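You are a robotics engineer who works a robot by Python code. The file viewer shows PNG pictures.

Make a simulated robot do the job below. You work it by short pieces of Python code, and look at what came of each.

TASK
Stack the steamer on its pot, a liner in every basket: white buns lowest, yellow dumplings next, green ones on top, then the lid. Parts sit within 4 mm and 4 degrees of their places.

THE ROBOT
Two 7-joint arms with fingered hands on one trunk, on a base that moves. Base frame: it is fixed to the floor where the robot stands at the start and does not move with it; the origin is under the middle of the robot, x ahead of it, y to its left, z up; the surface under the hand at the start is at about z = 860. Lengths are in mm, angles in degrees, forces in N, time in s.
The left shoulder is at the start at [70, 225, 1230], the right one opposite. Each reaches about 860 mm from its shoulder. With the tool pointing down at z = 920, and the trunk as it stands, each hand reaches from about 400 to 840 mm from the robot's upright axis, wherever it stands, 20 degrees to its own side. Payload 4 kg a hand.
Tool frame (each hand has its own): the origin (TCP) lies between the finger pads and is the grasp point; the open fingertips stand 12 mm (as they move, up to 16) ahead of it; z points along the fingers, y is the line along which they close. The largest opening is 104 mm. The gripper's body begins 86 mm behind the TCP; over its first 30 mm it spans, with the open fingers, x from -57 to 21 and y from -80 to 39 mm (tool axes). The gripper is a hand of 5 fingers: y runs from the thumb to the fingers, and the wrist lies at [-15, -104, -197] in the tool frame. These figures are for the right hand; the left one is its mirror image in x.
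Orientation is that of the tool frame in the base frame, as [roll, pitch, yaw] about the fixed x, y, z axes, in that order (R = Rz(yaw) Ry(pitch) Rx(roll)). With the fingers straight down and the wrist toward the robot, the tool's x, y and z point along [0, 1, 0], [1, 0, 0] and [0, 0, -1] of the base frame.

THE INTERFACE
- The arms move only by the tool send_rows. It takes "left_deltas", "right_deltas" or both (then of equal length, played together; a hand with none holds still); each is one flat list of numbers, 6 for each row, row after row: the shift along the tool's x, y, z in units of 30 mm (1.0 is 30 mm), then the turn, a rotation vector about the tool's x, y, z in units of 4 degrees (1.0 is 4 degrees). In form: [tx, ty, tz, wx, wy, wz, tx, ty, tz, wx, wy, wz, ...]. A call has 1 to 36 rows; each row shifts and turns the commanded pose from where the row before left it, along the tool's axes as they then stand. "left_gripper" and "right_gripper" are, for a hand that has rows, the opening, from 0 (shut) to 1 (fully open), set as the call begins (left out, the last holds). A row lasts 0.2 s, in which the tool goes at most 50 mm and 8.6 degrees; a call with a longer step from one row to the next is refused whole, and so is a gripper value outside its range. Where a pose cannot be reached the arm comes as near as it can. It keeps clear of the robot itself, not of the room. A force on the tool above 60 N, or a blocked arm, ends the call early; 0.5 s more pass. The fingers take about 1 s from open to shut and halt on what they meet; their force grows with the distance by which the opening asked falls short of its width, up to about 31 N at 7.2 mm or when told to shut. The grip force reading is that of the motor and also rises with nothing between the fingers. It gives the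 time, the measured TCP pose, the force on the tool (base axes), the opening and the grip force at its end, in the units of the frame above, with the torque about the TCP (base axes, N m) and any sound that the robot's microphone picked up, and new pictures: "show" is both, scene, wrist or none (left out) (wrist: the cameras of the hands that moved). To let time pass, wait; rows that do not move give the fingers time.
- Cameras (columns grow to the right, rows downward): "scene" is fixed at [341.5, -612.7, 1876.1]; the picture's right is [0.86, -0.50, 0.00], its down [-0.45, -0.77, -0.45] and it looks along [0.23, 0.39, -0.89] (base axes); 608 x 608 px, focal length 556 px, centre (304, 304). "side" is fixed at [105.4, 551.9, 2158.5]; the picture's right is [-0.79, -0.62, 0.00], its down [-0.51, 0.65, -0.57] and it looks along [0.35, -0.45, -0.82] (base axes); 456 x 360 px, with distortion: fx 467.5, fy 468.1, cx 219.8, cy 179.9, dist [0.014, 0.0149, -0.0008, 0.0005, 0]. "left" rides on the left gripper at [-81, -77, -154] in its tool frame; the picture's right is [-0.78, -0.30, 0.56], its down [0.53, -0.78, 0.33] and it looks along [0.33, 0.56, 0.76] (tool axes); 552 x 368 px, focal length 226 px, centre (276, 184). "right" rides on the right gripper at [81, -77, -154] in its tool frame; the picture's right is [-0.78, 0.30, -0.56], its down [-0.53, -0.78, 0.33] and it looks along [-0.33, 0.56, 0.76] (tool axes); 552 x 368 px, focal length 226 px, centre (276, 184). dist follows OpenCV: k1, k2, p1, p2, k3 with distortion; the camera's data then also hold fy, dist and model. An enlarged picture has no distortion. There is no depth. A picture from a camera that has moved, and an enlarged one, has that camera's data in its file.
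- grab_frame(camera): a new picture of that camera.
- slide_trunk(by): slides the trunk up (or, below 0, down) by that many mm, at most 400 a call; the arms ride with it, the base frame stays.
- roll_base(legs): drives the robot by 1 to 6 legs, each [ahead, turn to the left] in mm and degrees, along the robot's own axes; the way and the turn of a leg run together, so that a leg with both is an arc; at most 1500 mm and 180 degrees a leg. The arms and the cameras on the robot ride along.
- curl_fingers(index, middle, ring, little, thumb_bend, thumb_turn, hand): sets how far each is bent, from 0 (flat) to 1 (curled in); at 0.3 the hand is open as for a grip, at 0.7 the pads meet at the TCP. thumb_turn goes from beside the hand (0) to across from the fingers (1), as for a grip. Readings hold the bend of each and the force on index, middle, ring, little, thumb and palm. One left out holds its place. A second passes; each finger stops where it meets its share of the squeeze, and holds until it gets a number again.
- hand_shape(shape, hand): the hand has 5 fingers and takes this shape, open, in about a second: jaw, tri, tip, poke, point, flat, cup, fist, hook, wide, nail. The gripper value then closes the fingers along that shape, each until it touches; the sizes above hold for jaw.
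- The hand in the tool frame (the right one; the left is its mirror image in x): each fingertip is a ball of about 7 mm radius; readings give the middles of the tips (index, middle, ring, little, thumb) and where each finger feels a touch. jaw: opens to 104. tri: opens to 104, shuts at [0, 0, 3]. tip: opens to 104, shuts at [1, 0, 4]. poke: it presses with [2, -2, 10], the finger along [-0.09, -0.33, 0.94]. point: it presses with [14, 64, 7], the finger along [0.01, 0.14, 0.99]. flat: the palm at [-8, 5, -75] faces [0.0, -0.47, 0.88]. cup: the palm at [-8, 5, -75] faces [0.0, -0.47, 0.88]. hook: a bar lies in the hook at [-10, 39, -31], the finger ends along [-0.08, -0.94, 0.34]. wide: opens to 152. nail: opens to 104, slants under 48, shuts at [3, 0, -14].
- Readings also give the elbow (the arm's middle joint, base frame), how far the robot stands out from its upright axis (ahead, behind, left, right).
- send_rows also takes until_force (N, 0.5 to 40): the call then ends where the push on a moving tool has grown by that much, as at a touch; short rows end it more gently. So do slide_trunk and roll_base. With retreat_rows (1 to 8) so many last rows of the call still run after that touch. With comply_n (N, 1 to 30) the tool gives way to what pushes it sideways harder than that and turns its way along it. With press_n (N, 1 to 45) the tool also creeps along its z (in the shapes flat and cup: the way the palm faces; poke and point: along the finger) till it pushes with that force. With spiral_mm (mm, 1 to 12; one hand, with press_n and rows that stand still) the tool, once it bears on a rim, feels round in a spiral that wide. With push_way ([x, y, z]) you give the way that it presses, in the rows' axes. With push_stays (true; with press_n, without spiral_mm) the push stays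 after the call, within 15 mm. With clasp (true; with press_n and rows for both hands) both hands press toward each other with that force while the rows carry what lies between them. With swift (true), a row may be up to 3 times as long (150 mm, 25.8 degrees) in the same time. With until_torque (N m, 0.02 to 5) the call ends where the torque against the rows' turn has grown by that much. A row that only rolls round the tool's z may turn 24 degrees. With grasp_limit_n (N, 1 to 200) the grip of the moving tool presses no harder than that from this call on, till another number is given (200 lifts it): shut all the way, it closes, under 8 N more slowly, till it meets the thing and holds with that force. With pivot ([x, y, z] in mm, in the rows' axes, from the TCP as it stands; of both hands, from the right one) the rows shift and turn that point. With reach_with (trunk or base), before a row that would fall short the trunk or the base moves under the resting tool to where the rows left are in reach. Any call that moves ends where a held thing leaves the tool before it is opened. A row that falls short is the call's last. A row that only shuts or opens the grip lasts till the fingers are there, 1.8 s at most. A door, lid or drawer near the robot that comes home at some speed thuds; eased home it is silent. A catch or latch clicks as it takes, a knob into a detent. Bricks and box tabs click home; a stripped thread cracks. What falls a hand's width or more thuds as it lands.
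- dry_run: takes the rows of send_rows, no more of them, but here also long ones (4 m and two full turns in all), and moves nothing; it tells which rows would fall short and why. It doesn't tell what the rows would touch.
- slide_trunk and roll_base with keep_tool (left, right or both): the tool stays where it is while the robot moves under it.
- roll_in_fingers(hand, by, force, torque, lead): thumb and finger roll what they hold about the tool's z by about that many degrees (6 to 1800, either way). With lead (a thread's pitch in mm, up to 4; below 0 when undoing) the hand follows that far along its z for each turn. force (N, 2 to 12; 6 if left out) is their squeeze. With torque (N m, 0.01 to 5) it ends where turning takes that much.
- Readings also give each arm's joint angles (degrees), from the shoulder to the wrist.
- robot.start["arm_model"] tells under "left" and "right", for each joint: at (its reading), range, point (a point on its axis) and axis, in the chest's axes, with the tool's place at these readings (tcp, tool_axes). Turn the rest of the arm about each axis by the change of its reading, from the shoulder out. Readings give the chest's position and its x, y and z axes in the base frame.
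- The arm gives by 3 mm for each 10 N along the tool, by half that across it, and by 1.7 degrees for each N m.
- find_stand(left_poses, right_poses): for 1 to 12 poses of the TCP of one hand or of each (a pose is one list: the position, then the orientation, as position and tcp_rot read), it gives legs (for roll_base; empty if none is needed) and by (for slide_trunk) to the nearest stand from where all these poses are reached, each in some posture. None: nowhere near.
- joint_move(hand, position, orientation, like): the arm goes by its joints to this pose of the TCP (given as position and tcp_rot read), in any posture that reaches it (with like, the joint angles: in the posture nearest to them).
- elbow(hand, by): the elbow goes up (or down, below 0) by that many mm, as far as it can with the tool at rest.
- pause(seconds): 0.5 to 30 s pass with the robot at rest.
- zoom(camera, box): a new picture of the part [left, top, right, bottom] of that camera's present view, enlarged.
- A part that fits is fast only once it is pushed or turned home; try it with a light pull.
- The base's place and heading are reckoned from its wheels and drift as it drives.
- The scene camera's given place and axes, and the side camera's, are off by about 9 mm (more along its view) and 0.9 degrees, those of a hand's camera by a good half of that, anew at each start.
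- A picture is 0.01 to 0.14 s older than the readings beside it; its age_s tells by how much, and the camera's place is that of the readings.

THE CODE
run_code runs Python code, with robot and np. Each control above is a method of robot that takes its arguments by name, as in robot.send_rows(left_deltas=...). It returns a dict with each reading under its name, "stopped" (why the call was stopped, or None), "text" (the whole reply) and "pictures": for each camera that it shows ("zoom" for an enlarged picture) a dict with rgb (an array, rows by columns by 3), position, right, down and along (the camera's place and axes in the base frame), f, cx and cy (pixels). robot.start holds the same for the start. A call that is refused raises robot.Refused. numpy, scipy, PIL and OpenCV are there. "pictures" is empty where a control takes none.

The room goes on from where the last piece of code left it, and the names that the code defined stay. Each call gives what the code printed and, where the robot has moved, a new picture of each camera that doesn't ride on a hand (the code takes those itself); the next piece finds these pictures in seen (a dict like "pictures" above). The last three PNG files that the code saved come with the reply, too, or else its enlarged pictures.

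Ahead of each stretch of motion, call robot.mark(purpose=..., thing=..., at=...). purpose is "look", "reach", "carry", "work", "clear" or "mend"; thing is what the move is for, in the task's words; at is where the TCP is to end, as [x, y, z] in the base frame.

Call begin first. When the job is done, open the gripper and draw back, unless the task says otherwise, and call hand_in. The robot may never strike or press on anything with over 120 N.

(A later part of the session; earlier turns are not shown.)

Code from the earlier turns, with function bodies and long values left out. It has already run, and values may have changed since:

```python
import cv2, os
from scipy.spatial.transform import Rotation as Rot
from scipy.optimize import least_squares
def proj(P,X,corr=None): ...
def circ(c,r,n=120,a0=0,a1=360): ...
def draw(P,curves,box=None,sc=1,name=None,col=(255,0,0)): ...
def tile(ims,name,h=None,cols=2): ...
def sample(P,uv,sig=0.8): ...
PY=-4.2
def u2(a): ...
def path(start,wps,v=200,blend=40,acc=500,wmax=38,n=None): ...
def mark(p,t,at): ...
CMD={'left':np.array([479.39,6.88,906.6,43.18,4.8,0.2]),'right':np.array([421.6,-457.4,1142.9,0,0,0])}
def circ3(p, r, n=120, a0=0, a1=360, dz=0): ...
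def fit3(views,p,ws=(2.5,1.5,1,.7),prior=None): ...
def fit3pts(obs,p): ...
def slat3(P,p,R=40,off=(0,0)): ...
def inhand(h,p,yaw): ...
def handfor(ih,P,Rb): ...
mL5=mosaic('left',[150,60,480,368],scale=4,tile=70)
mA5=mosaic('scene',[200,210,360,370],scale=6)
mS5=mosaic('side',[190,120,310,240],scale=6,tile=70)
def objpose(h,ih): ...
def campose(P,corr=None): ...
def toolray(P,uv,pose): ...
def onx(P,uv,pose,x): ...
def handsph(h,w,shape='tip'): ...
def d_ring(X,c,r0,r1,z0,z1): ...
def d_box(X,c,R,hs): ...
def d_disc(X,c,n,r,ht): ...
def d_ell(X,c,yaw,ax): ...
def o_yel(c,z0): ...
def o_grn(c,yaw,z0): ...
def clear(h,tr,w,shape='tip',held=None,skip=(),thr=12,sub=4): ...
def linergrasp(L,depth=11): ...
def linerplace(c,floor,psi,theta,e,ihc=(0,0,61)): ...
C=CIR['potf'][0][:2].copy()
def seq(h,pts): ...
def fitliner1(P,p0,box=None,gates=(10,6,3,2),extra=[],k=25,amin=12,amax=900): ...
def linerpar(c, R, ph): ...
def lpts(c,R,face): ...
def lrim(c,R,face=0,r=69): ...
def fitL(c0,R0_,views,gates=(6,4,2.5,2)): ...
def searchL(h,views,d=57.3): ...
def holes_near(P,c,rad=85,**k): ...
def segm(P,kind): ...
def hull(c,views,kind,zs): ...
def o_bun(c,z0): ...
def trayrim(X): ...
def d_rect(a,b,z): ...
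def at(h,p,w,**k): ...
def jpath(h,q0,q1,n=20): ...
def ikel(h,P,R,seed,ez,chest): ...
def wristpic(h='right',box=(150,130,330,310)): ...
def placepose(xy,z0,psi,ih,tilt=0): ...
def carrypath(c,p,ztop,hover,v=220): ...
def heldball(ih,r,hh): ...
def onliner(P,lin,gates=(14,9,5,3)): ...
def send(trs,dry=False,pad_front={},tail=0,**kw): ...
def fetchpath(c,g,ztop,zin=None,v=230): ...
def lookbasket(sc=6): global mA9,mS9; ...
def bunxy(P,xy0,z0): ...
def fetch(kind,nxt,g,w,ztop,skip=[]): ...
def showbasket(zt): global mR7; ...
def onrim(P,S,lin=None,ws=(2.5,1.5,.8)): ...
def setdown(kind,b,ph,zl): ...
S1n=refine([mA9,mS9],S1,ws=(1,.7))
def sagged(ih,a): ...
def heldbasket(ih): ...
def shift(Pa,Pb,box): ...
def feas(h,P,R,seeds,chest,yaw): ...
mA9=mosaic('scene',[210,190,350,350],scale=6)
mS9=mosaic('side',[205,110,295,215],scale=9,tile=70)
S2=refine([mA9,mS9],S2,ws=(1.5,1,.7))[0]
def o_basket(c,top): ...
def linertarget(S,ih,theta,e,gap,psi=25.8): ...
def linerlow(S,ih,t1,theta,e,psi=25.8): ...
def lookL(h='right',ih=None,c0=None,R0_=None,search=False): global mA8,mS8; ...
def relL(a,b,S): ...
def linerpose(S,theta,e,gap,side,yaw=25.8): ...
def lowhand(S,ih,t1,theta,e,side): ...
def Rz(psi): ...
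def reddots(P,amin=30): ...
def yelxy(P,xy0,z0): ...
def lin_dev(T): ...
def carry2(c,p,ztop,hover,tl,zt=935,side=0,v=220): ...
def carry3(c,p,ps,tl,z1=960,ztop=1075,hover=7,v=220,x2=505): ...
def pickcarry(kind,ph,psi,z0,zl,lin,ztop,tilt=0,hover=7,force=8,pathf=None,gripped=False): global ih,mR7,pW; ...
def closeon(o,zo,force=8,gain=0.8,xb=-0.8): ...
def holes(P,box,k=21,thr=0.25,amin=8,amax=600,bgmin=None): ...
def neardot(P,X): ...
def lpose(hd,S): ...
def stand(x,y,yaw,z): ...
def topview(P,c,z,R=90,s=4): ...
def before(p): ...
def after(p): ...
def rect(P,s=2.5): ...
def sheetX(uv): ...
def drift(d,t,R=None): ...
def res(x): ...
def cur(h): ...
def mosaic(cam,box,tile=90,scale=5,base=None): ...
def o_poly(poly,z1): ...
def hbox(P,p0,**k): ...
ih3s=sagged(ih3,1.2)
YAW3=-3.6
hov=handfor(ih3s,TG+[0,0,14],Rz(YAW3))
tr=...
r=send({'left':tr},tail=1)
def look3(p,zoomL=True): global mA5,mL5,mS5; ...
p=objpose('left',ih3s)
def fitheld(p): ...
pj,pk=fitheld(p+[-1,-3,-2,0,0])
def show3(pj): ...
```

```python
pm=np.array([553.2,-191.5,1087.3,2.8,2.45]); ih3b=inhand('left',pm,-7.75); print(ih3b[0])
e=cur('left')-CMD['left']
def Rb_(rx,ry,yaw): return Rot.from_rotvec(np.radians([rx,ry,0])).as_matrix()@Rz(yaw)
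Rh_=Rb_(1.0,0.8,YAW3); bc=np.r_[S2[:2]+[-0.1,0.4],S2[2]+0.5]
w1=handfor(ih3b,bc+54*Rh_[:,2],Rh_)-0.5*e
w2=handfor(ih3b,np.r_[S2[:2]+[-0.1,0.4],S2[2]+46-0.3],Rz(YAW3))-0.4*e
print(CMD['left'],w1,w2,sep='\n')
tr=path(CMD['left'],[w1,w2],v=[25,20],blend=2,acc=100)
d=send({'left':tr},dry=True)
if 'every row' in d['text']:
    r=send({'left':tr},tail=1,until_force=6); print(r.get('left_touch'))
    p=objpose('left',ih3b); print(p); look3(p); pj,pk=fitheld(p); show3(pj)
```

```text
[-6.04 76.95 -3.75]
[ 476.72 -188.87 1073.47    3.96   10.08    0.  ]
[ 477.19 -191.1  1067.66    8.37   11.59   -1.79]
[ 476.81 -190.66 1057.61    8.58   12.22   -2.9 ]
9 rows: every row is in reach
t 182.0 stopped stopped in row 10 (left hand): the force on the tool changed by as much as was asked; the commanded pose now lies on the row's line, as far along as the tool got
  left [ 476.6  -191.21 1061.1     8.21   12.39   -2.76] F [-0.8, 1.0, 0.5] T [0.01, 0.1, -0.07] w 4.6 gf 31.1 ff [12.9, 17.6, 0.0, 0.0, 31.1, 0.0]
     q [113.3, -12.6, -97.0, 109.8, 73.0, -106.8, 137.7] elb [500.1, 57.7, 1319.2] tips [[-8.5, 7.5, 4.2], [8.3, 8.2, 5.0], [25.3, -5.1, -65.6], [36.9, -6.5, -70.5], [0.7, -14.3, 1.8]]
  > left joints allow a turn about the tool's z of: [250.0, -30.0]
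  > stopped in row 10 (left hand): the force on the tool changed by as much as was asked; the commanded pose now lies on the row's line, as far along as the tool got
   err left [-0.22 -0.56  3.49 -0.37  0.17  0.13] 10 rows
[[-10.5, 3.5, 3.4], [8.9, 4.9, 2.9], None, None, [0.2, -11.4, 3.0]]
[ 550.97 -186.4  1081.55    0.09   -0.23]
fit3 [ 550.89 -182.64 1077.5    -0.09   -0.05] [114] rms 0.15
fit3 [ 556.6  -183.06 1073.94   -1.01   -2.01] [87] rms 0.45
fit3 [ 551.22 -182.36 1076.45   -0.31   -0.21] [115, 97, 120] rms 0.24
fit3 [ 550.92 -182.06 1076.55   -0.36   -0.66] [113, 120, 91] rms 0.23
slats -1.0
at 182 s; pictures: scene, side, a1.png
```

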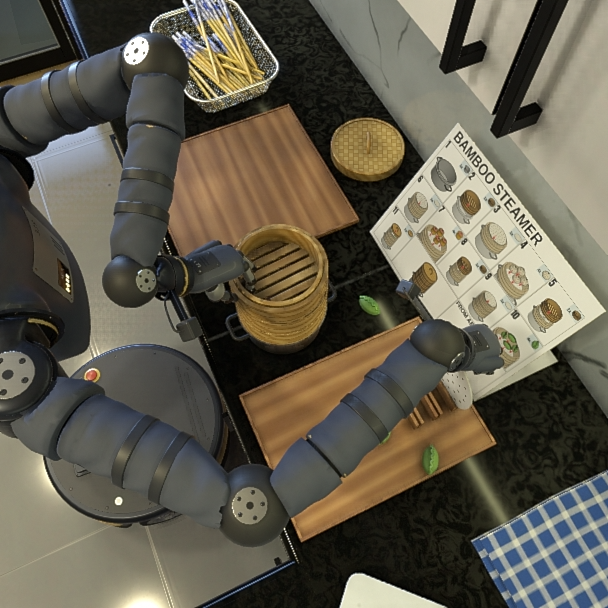

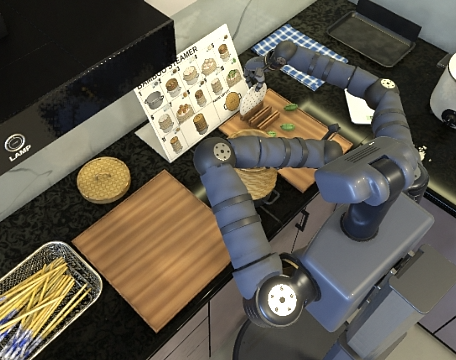

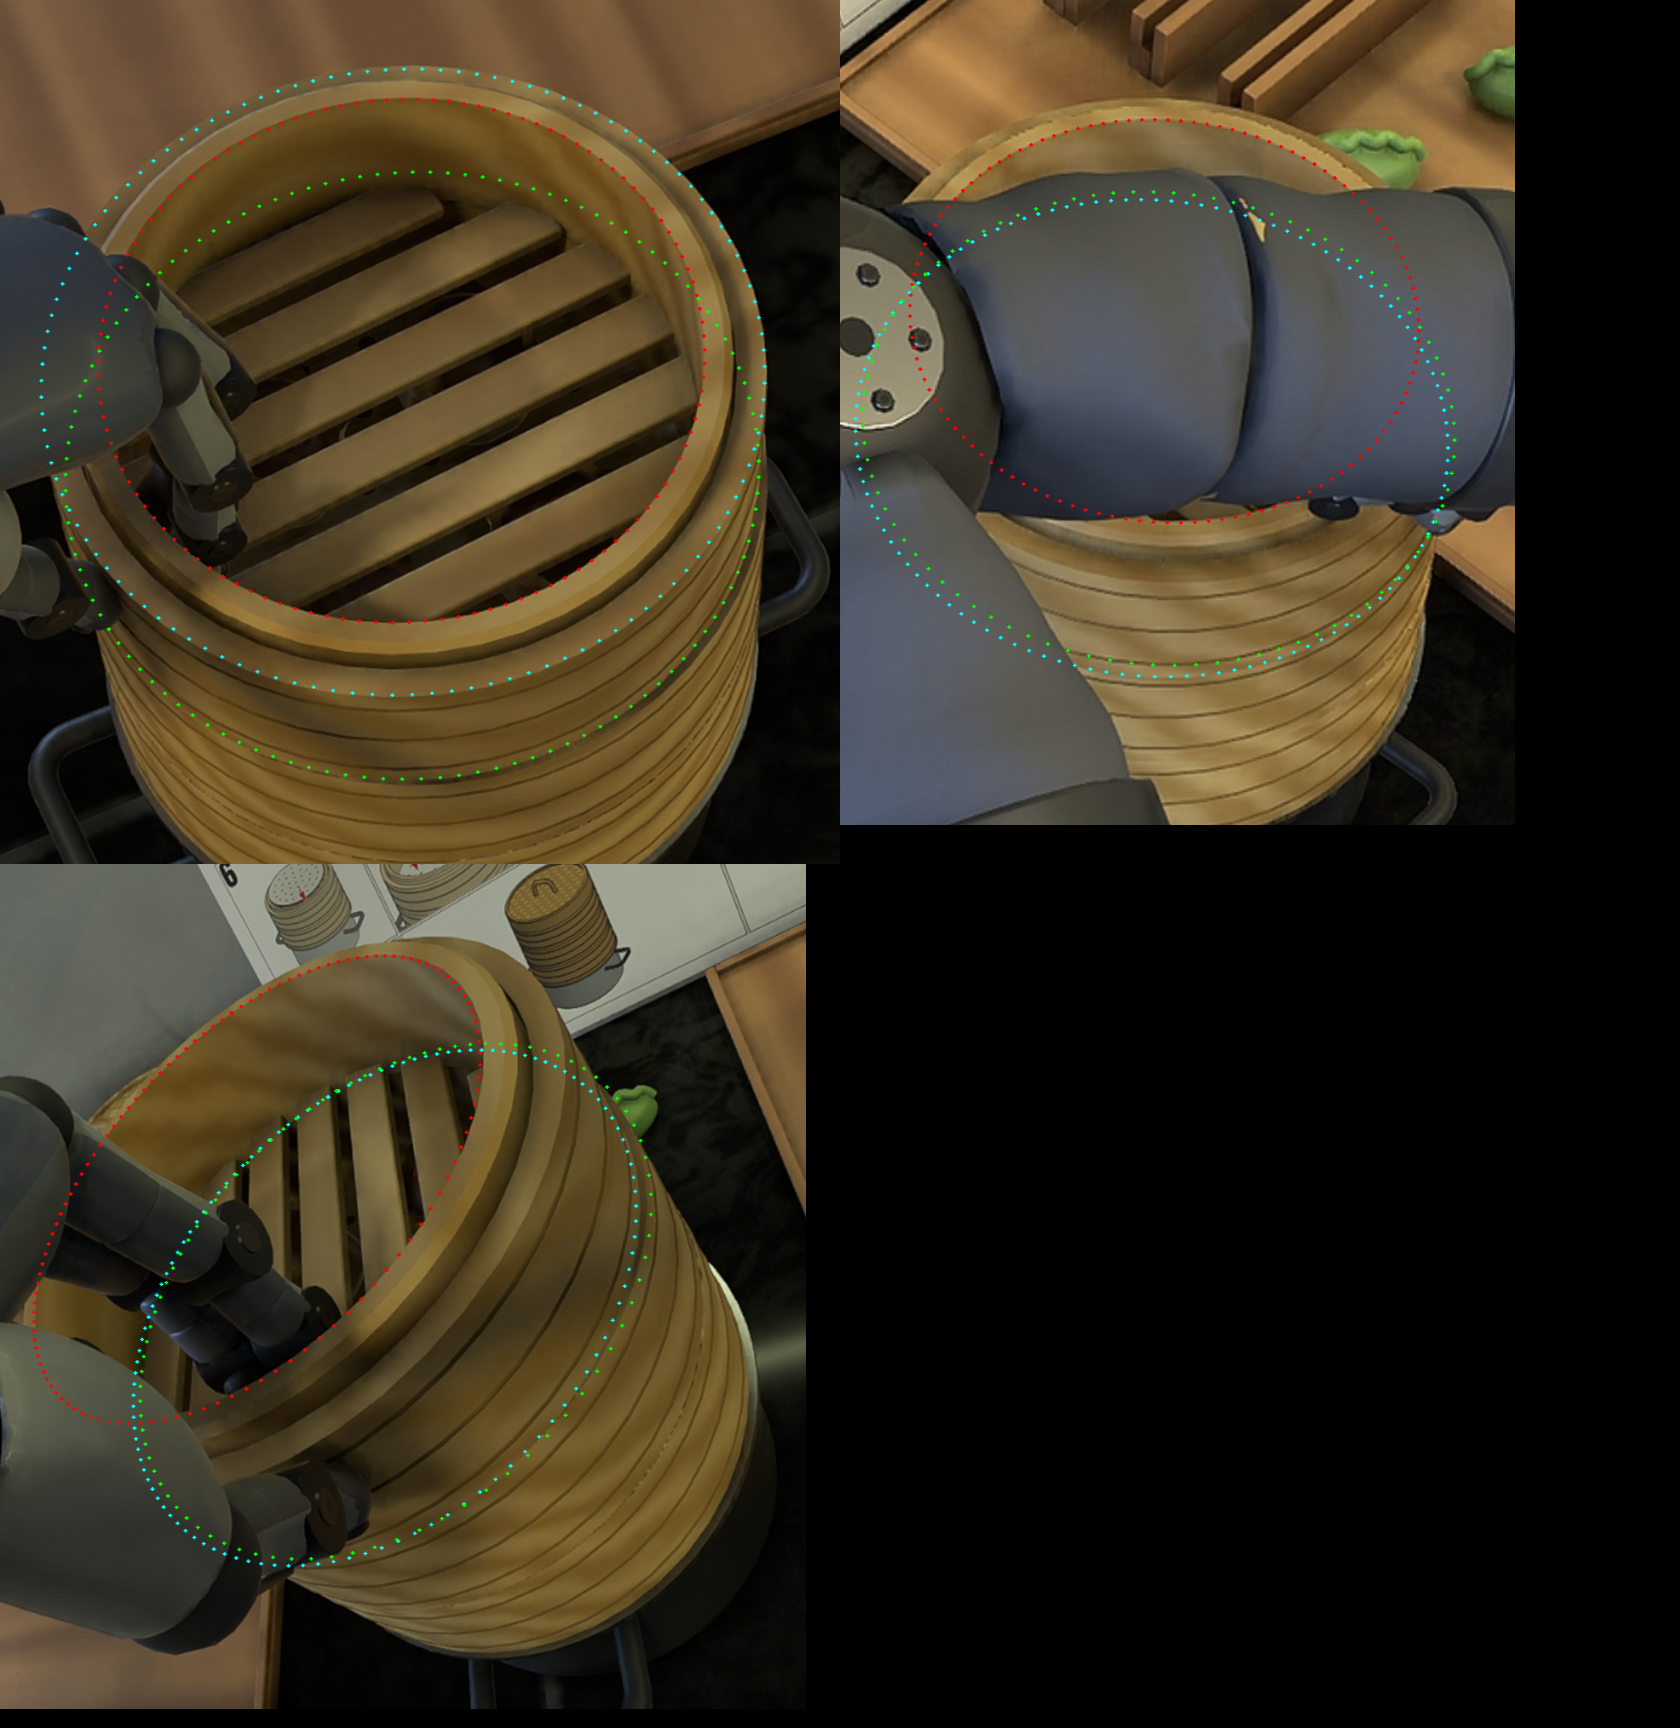

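```python
def shiftof(P0_,P1_,cen,z,a0,a1,r=85.6,hw=5):
    # unwrap the outer wall between two heights in both pictures; returns the vertical offsets of the grooves per sector
    out=[]
    for a in np.arange(a0,a1+1,15):
        zs=np.arange(z[0],z[1],0.1); th=np.radians(a+np.linspace(-6,6,25))
        X=np.stack(np.broadcast_arrays(cen[0]+r*np.cos(th)[None],cen[1]+r*np.sin(th)[None],zs[:,None]),-1).reshape(-1,3)
        pr=[]
        for P in (P0_,P1_):
            v=sample(P,proj(P,X)).sum(1).reshape(len(zs),-1).mean(1); v=v-cv2.GaussianBlur(v[:,None],(0,0),25)[:,0]; pr.append(v)
        n=int(hw*10); cc=[np.dot(pr[0][n:-n],pr[1][n+k:len(zs)-n+k]) for k in range(-n,n+1)]; dz=(np.argmax(cc)-n)/10
        Xm=np.r_[cen[:2]+r*u2(a),np.mean(z)]; d=Xm-campose(P0_)[0]; nr=np.r_[u2(a),0]
        out.append((a,dz,dz*(d@nr)/d[2]))   # radial shift outward that explains dz
    return np.array(out)
def lower(Aold,Sold,Anew,Snew):
    for nm,z in (('basket1',(934,976)),('basket2',(979,1021))):
        o=np.vstack([shiftof(Aold,Anew,S2,z,-165,-75),shiftof(Sold,Snew,S2,z,105,180)])
        A=np.array([u2(a) for a in o[:,0]]); s=least_squares(lambda x:A@x+o[:,2],np.zeros(2),loss='soft_l1',f_scale=.2); print(nm,s.x,np.round(o[:,1],1))
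lower(mA9,mS9,mA5,mS5)
def crop(P,X0,w=260,sc=2.5):
    q=proj(P,np.atleast_2d(X0))[0]; return [q[0]-w/2*P['f']/3336,q[1]-w/2*P['f']/3336,q[0]+w/2*P['f']/3336,q[1]+w/2*P['f']/3336]
cvs=[circ(np.r_[S2[:2],z],85.6,180) for z in (S2[2]-8,S2[2]-54,S2[2]-100)]
X0=np.r_[S2[:2]+[60,-50],990]; X1=np.r_[S2[:2]+[-70,-45],990]
tile([draw(P,cvs,crop(P,X,300),sc=1.6) for X in (X0,X1) for P in (mA9,mA5)],'a1.png',cols=4)
```

```text
basket1 [0.02 0.47] [ 0.6  0.8  1.   1.1  4.7 -5.  -1.2 -1.1 -0.1 -0.7 -0.5 -0.4  0. ]
basket2 [-0.39  1.59] [ 0.2  1.5  2.2  3.   3.7 -5.  -0.2  0.3 -2.6 -2.5 -2.2 -1.8 -1.2]
at 182 s; pictures: a1.png
```

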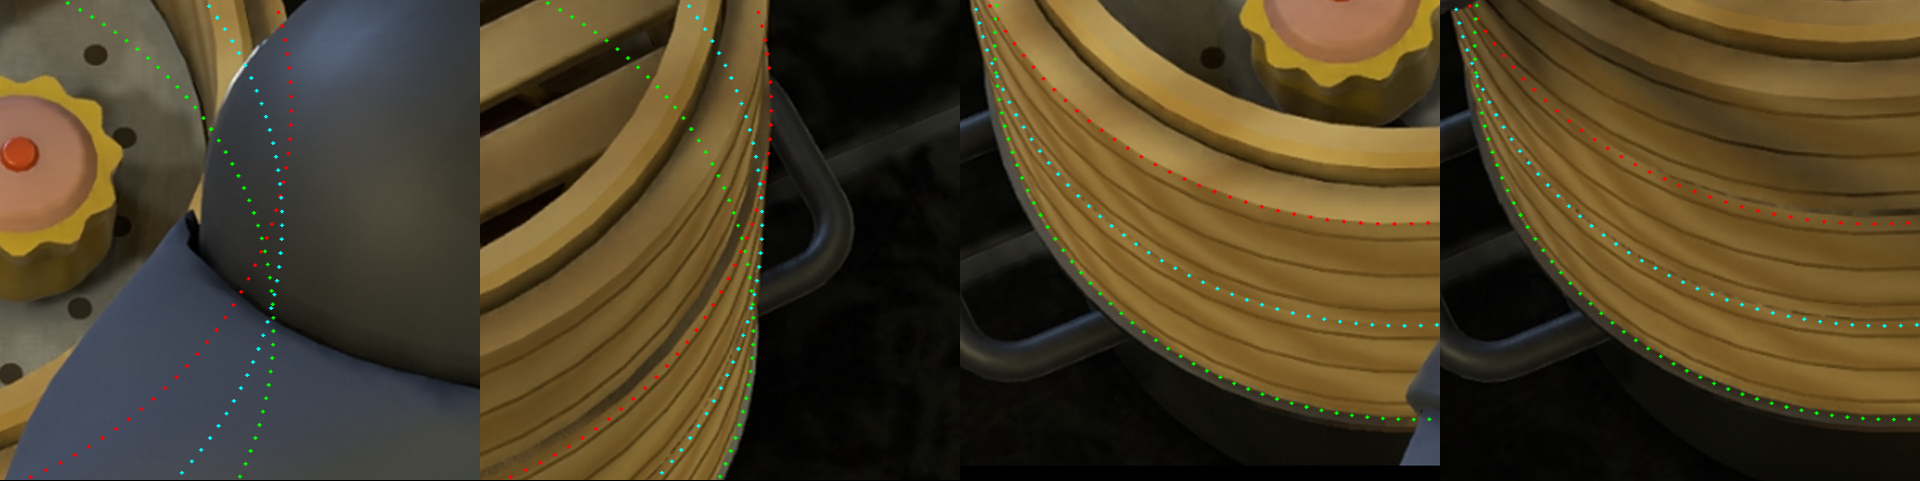

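```python
print(S1n, CMD['left'], cur('left'))
mA9o,mS9o=mA9,mS9
t=CMD['left']+np.array([-0.1,-1.6,0.3,-3.2,0,0])
mark('mend','basket',t)
tr=path(CMD['left'],[t],v=14,blend=0,acc=80)
r=send({'left':tr},pad_front={'left':1},tail=1,grasp_limit_n=12,left_gripper=0.); print(r.get('left_touch'))
p=pj+[0,-3.5,0,0,0]; look3(p); pj,pk=fitheld(p); show3(pj); lower(mA9o,mS9o,mA5,mS5)
```

```text
(array([ 552.07, -186.61,  984.71,   71.23]), np.float64(0.08), [119, 120]) [ 476.94 -190.81 1061.04    8.51   12.     -2.52] [ 476.6  -191.21 1061.1     8.21   12.39   -2.76]
t 184.1 stopped None
  left [ 477.29 -193.31 1060.      5.28   12.19   -2.66] F [-0.7, -0.3, 0.4] T [0.01, 0.07, -0.1] w 7.6 gf 12.6 ff [4.6, 8.0, 0.1, 0.1, 12.4, 0.0]
     q [113.4, -11.8, -97.0, 110.9, 71.6, -105.3, 135.5] elb [499.1, 60.9, 1325.3] tips [[-7.8, 7.8, 3.8], [10.0, 8.0, 4.5], [25.0, -4.2, -65.9], [36.9, -6.5, -70.5], [-1.8, -15.9, 3.2]]
  > left joints allow a turn about the tool's z of: [250.0, -30.0]
   err left [ 0.45 -0.91 -1.34 -0.03  0.18 -0.14] 9 rows
[[-10.0, 3.7, 2.9], [10.2, 3.0, 3.6], None, None, [-1.9, -10.9, 4.9]]
fit3 [ 550.61 -181.3  1076.72   -0.01   -0.13] [113] rms 0.10
fit3 [ 555.32 -182.   1074.99   -1.4    -2.04] [81] rms 0.45
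fit3 [ 550.5  -181.42 1077.11    0.01   -0.21] [113, 94, 120] rms 0.20
fit3 [ 550.41 -181.14 1076.61   -0.33   -0.59] [114, 120, 93] rms 0.21
slats -177.5
basket1 [0.  0.6] [ 0.7  0.9  1.2  1.3  5.  -5.  -0.9 -1.  -0.8 -0.8 -0.7 -0.4  0. ]
basket2 [-0.83  2.97] [ 0.3  2.6  4.1  5.   5.  -2.   4.9 -4.9 -4.9 -4.5 -4.1 -3.5 -2.4]
at 184 s; pictures: scene, side, a1.png
```

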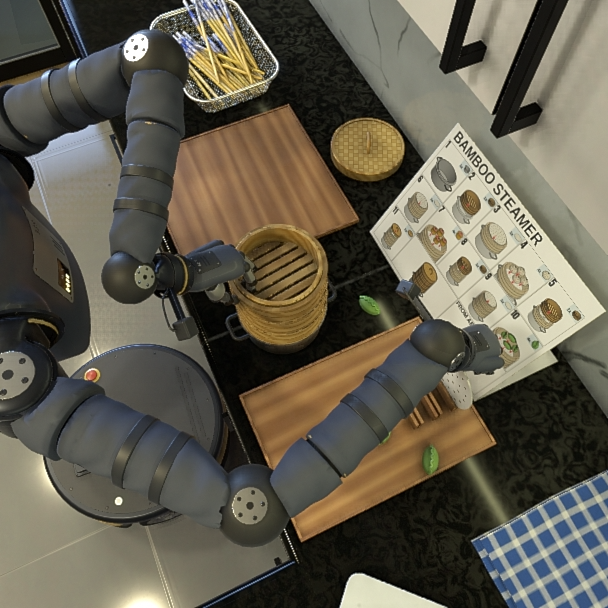

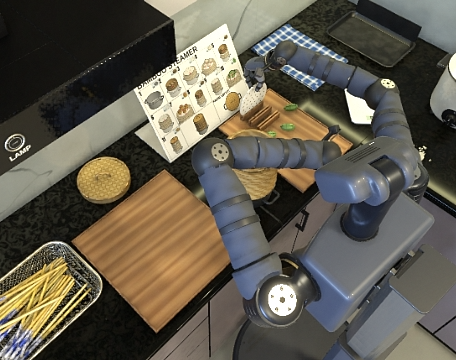

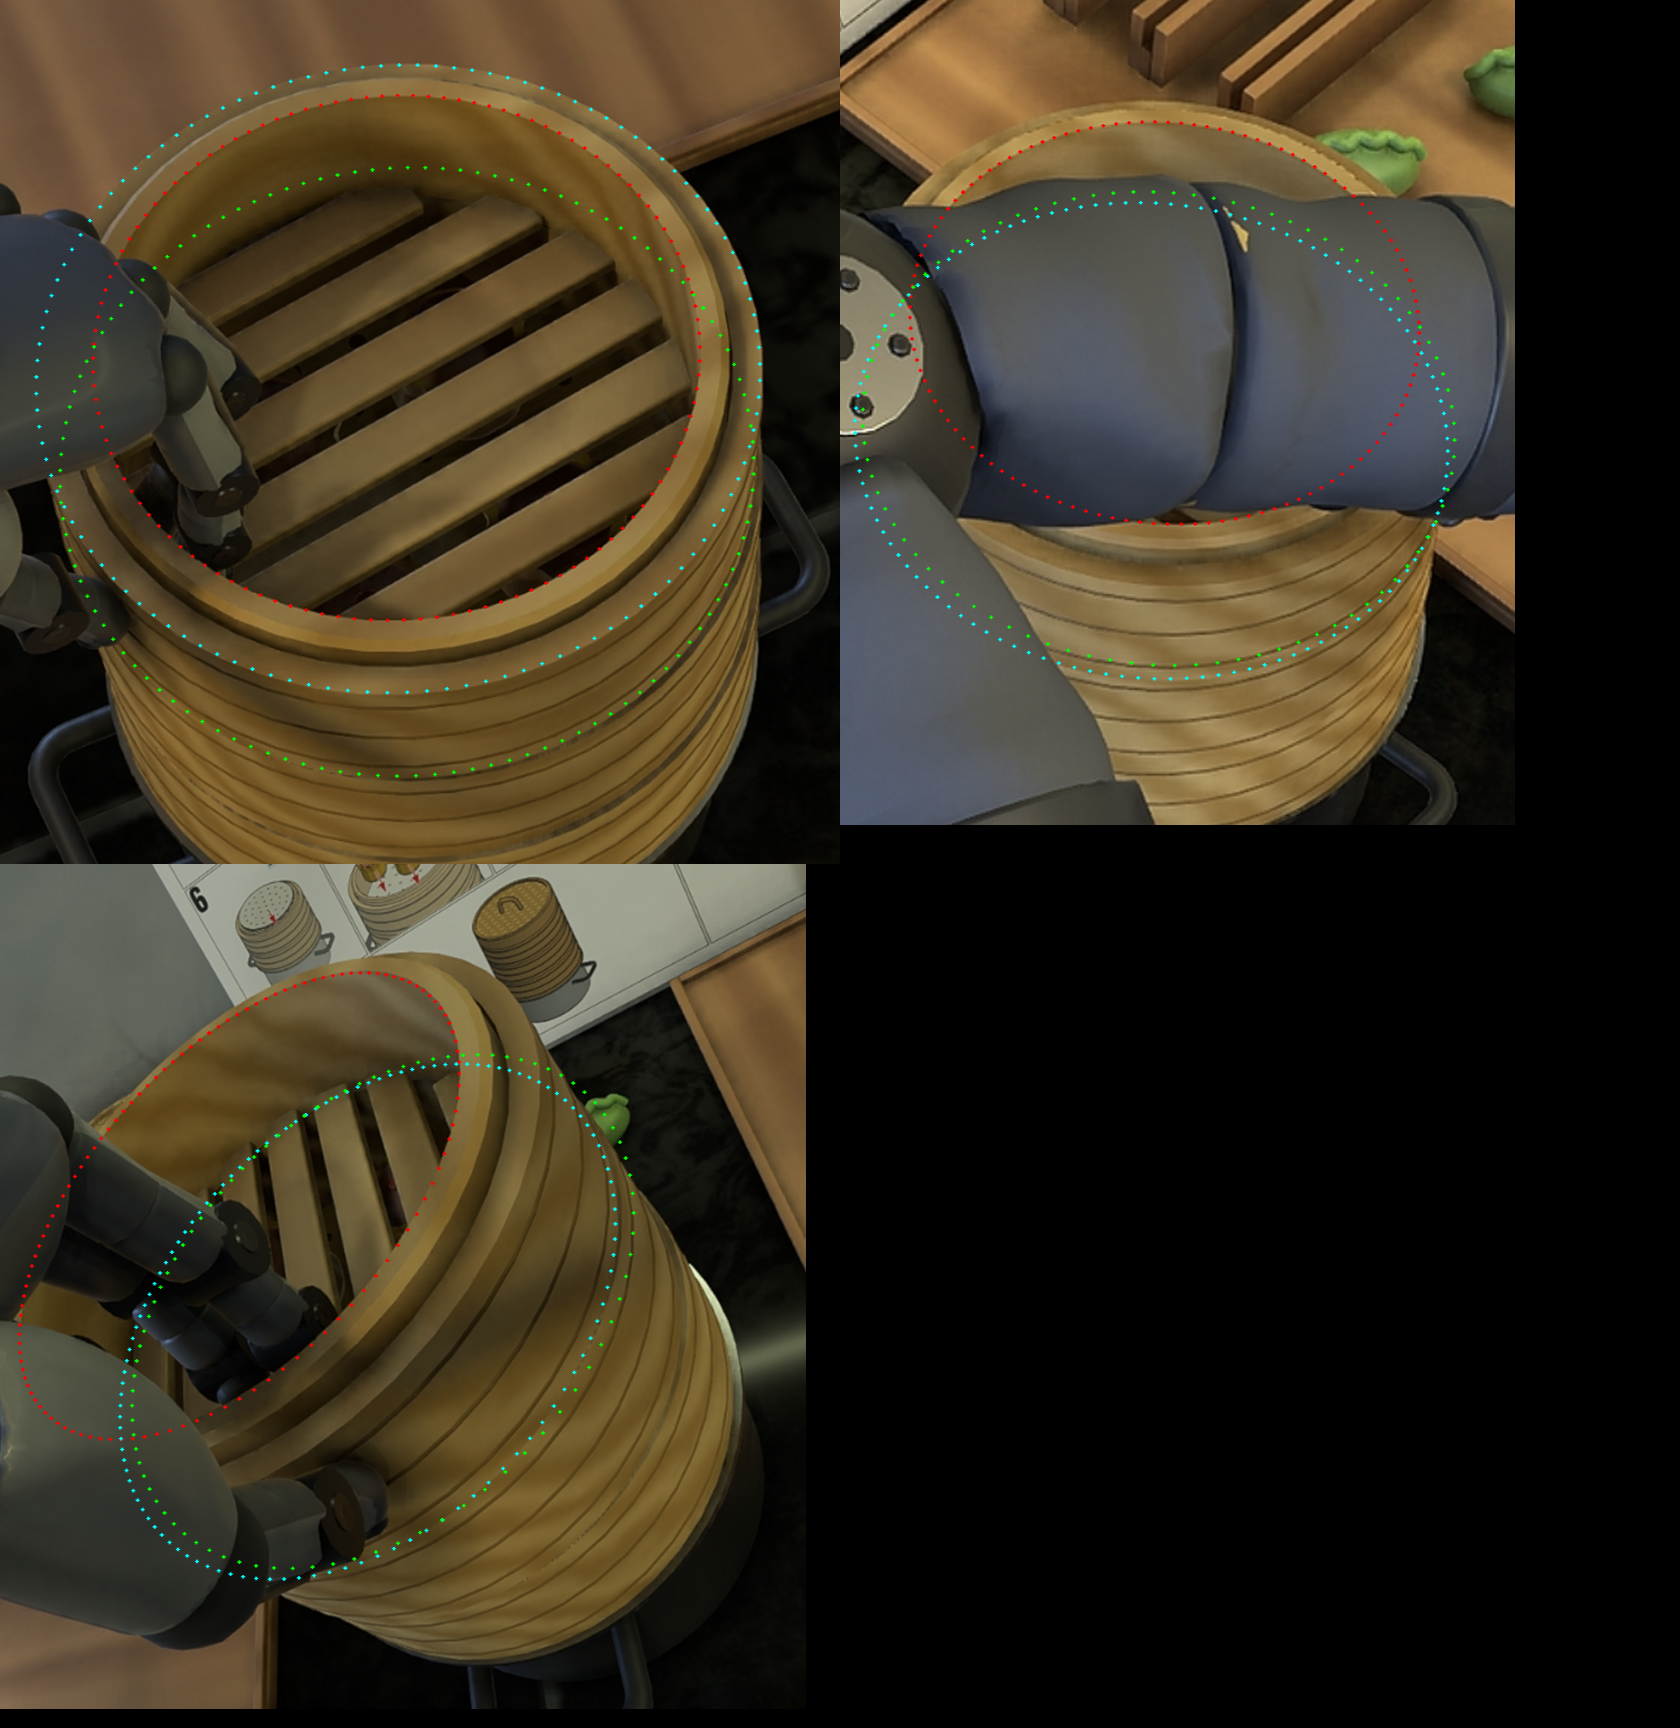

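```python
def unwrap(P,cen,z0,z1,a0,a1,r=85.6,da=0.1,dz=0.25):
    th=np.radians(np.arange(a0,a1,da)); zs=np.arange(z1,z0,-dz)
    X=np.stack(np.broadcast_arrays(cen[0]+r*np.cos(th)[None],cen[1]+r*np.sin(th)[None],zs[:,None]),-1)
    q=proj(P,X.reshape(-1,3)).reshape(len(zs),len(th),2).astype(np.float32)-.5
    return cv2.remap(P['rgb'],q[...,0],q[...,1],cv2.INTER_CUBIC)
def turnof(Pold,cold,Pnew,cnew,z0,z1,a0,a1):
    I=[]
    for P,c in ((Pold,cold),(Pnew,cnew)):
        g=np.log(unwrap(P,c,z0,z1,a0,a1).astype(np.float32).sum(2)+5); g=cv2.GaussianBlur(g,(0,0),3); g=g-cv2.blur(g,(121,1)); I.append(g)
    n=70; cc=cv2.matchTemplate(I[1],I[0][:,n:-n],cv2.TM_CCOEFF_NORMED)[0]; return (cc.argmax()-n)*0.1,cc.max()
def fitwall(Pa,Ps,c,zs):
    # grooves of the wall as circles: centre from both fixed cameras
    pass
c2=S2[:2]+[-0.83,2.97]; c1=S1n[0][:2]
print('basket2 turn',turnof(mS9o,S2[:2],mS5,c2,980,1020,120,185),turnof(mA9o,S2[:2],mA5,c2,980,1020,-165,-105))
print('basket1 turn',turnof(mS9o,c1,mS5,c1+[0,.6],935,974,120,185),turnof(mA9o,c1,mA5,c1+[0,.6],935,974,-165,-105))
tile([unwrap(mS9o,S2[:2],925,1025,100,200),unwrap(mS5,c2,925,1025,100,200),unwrap(mA9o,S2[:2],925,1025,-180,-80),unwrap(mA5,c2,925,1025,-180,-80)],'a1.png',cols=2)
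tile([topview(P,np.r_[C[:2]-100*u2(PY)],918,R=45,s=5) for P in (mA9o,mA5,mS9o,mS5)],'a2.png',cols=4)
```

```text
basket2 turn (np.float64(1.6), np.float32(0.9355667)) (np.float64(1.9000000000000001), np.float32(0.8960927))
basket1 turn (np.float64(0.7000000000000001), np.float32(0.54823697)) (np.float64(0.30000000000000004), np.float32(0.18963438))
at 184 s; pictures: a1.png, a2.png
```

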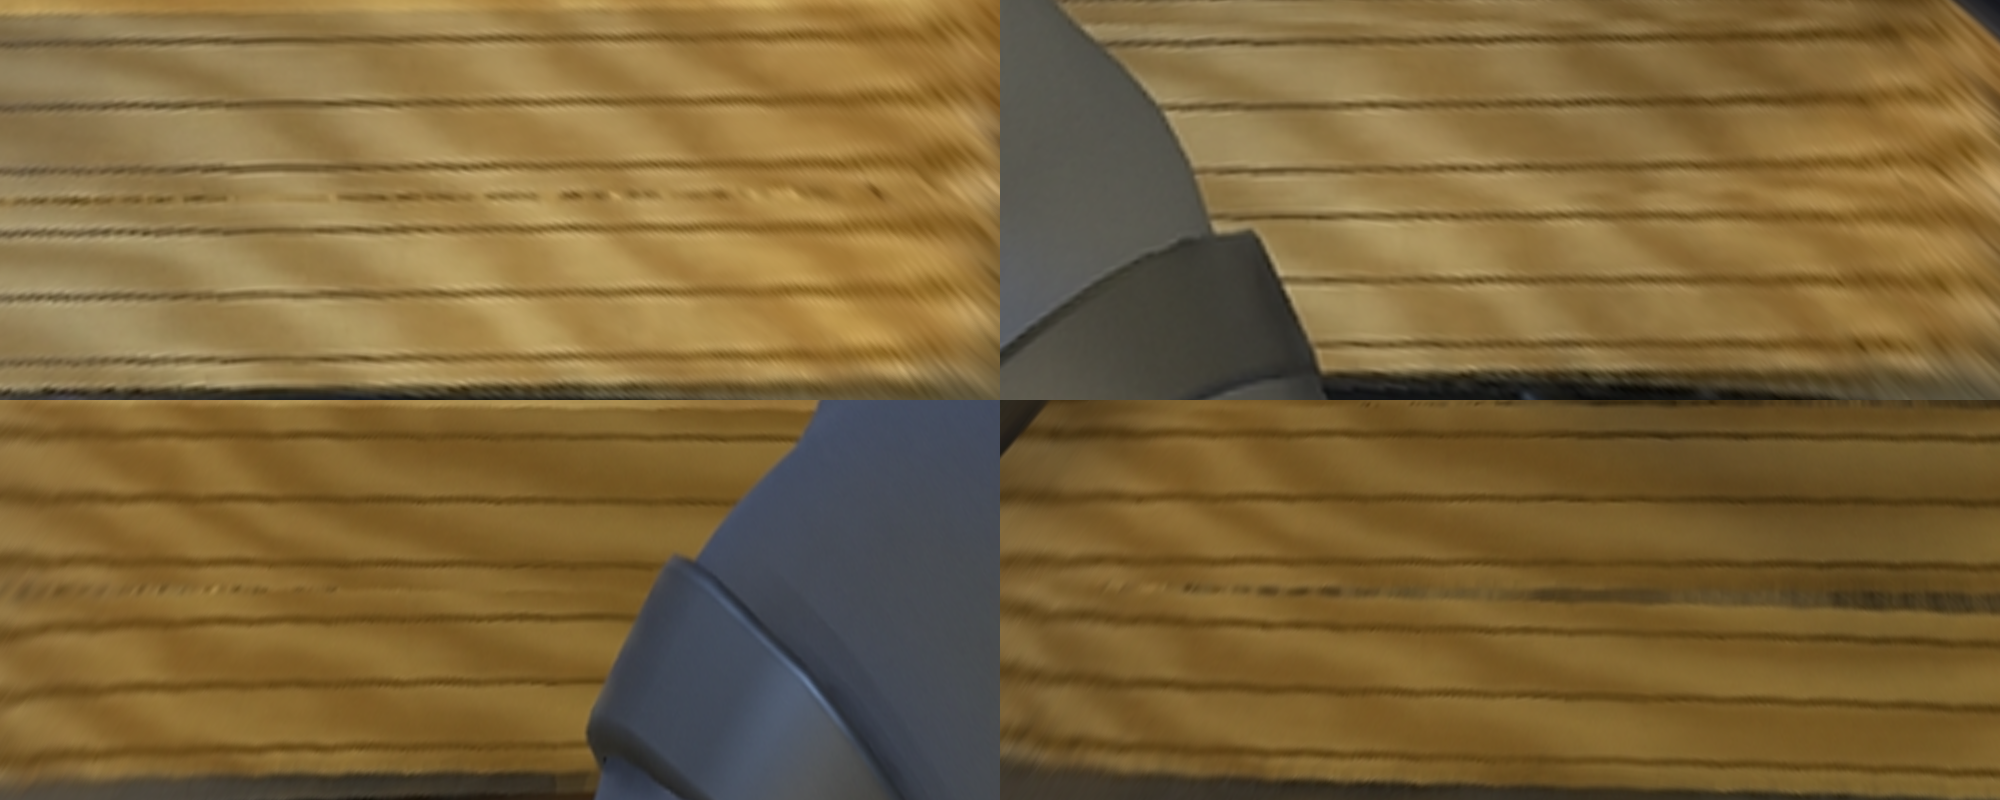

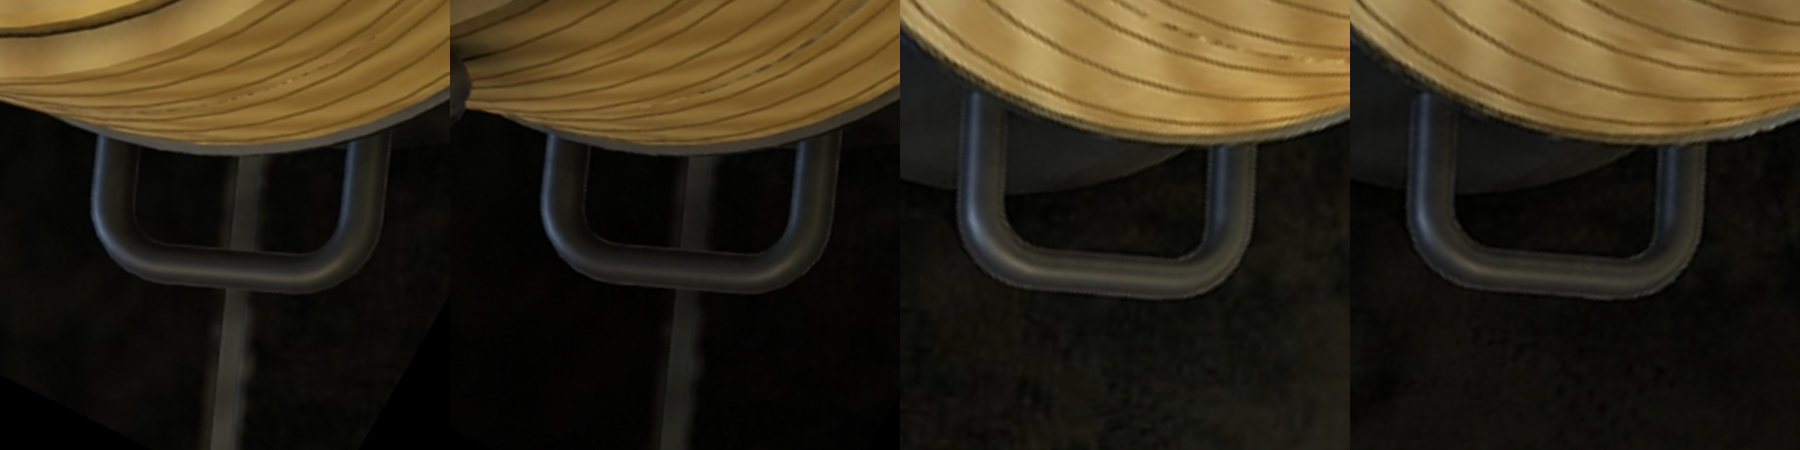

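```python
t=CMD['left']+np.r_[6.5*u2(98)+[0.3,0],0.3,0,0,0]
mark('mend','basket',t)
tr=path(CMD['left'],[t],v=14,blend=0,acc=80)
r=send({'left':tr},pad_front={'left':1},tail=1,grasp_limit_n=5,left_gripper=0.,until_force=6); print(r.get('left_touch'))
def lower2(A_,S_):
    out={}
    for nm,z,c0 in (('b1',(935,974),S1n[0][:2]),('b2',(980,1020),S2[:2])):
        # compare the unwrapped walls with the pictures from before basket 3
        def score(x):
            s=0
            for Po,Pn,a0,a1 in ((mS9o,S_,125,185),(mA9o,A_,-165,-110)):
                key=(nm,a0)
                if key not in REF:
                    g=np.log(unwrap(Po,c0,*z,a0,a1,da=.25).astype(np.float32).sum(2)+5); g=cv2.GaussianBlur(g,(0,0),1.5); REF[key]=g-cv2.GaussianBlur(g,(0,0),14)
                g=np.log(unwrap(Pn,c0+x[:2],*z,a0+x[2],a1+x[2]+1,da=.25).astype(np.float32).sum(2)+5)[:,:REF[key].shape[1]]; g=cv2.GaussianBlur(g,(0,0),1.5); g=g-cv2.GaussianBlur(g,(0,0),14)
                s+=np.corrcoef(g.ravel(),REF[key].ravel())[0,1]
            return -s
        from scipy.optimize import minimize
        best=min((minimize(score,x0,method='Nelder-Mead',options=dict(initial_simplex=np.vstack([x0,x0+np.eye(3)*.6]),xatol=.03,fatol=1e-4)) for x0 in (np.zeros(3),np.array([-.5,1.5,1]),np.array([-.8,3,1.7]),np.array([0,-1.2,-1.]))),key=lambda s:s.fun)
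        out[nm]=best.x; print(nm,'shift, turn',best.x,'score %.2f'%(-best.fun/2),'centre-C',c0+best.x[:2]-C[:2])
    return out
REF={}
p=pj.copy(); look3(p); pj,pk=fitheld(p); show3(pj); LW=lower2(mA5,mS5)
```

```text
t 185.8 stopped None
  left [ 476.5  -187.01 1060.5     4.88   12.29   -2.66] F [0.0, 0.8, -1.8] T [-0.01, 0.02, -0.03] w 6.6 gf 4.8 ff [2.7, 4.4, 0.1, 0.0, 6.2, 0.0]
     q [113.5, -10.8, -96.8, 112.4, 71.7, -105.4, 135.7] elb [503.5, 65.7, 1325.9] tips [[-9.7, 8.0, 4.6], [8.4, 7.5, 3.2], [25.2, -5.4, -64.3], [36.9, -6.0, -70.1], [-1.4, -17.7, 3.5]]
  > left joints allow a turn about the tool's z of: [260.0, -40.0]
   err left [ 0.26 -1.04 -1.14 -0.43  0.28 -0.14] 6 rows
[[-11.6, 2.4, 3.1], [8.8, 3.6, 2.1], None, None, [-1.2, -10.8, 5.0]]
fit3 [ 550.33 -180.14 1076.83    0.02   -0.  ] [116] rms 0.12
fit3 [ 544.49 -182.85 1081.21   -2.36   -0.5 ] [84] rms 0.55
fit3 [ 550.21 -180.28 1077.09   -0.06   -0.22] [115, 97, 120] rms 0.21
fit3 [ 550.14 -179.98 1076.7    -0.38   -0.59] [114, 120, 93] rms 0.20
slats -1.25
b1 shift, turn [-0.29  1.    0.53] score 0.82 centre-C [0.53 0.28]
b2 shift, turn [-1.14  3.57  1.51] score 0.97 centre-C [-0.62  3.01]
at 186 s; pictures: scene, side, a1.png
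```

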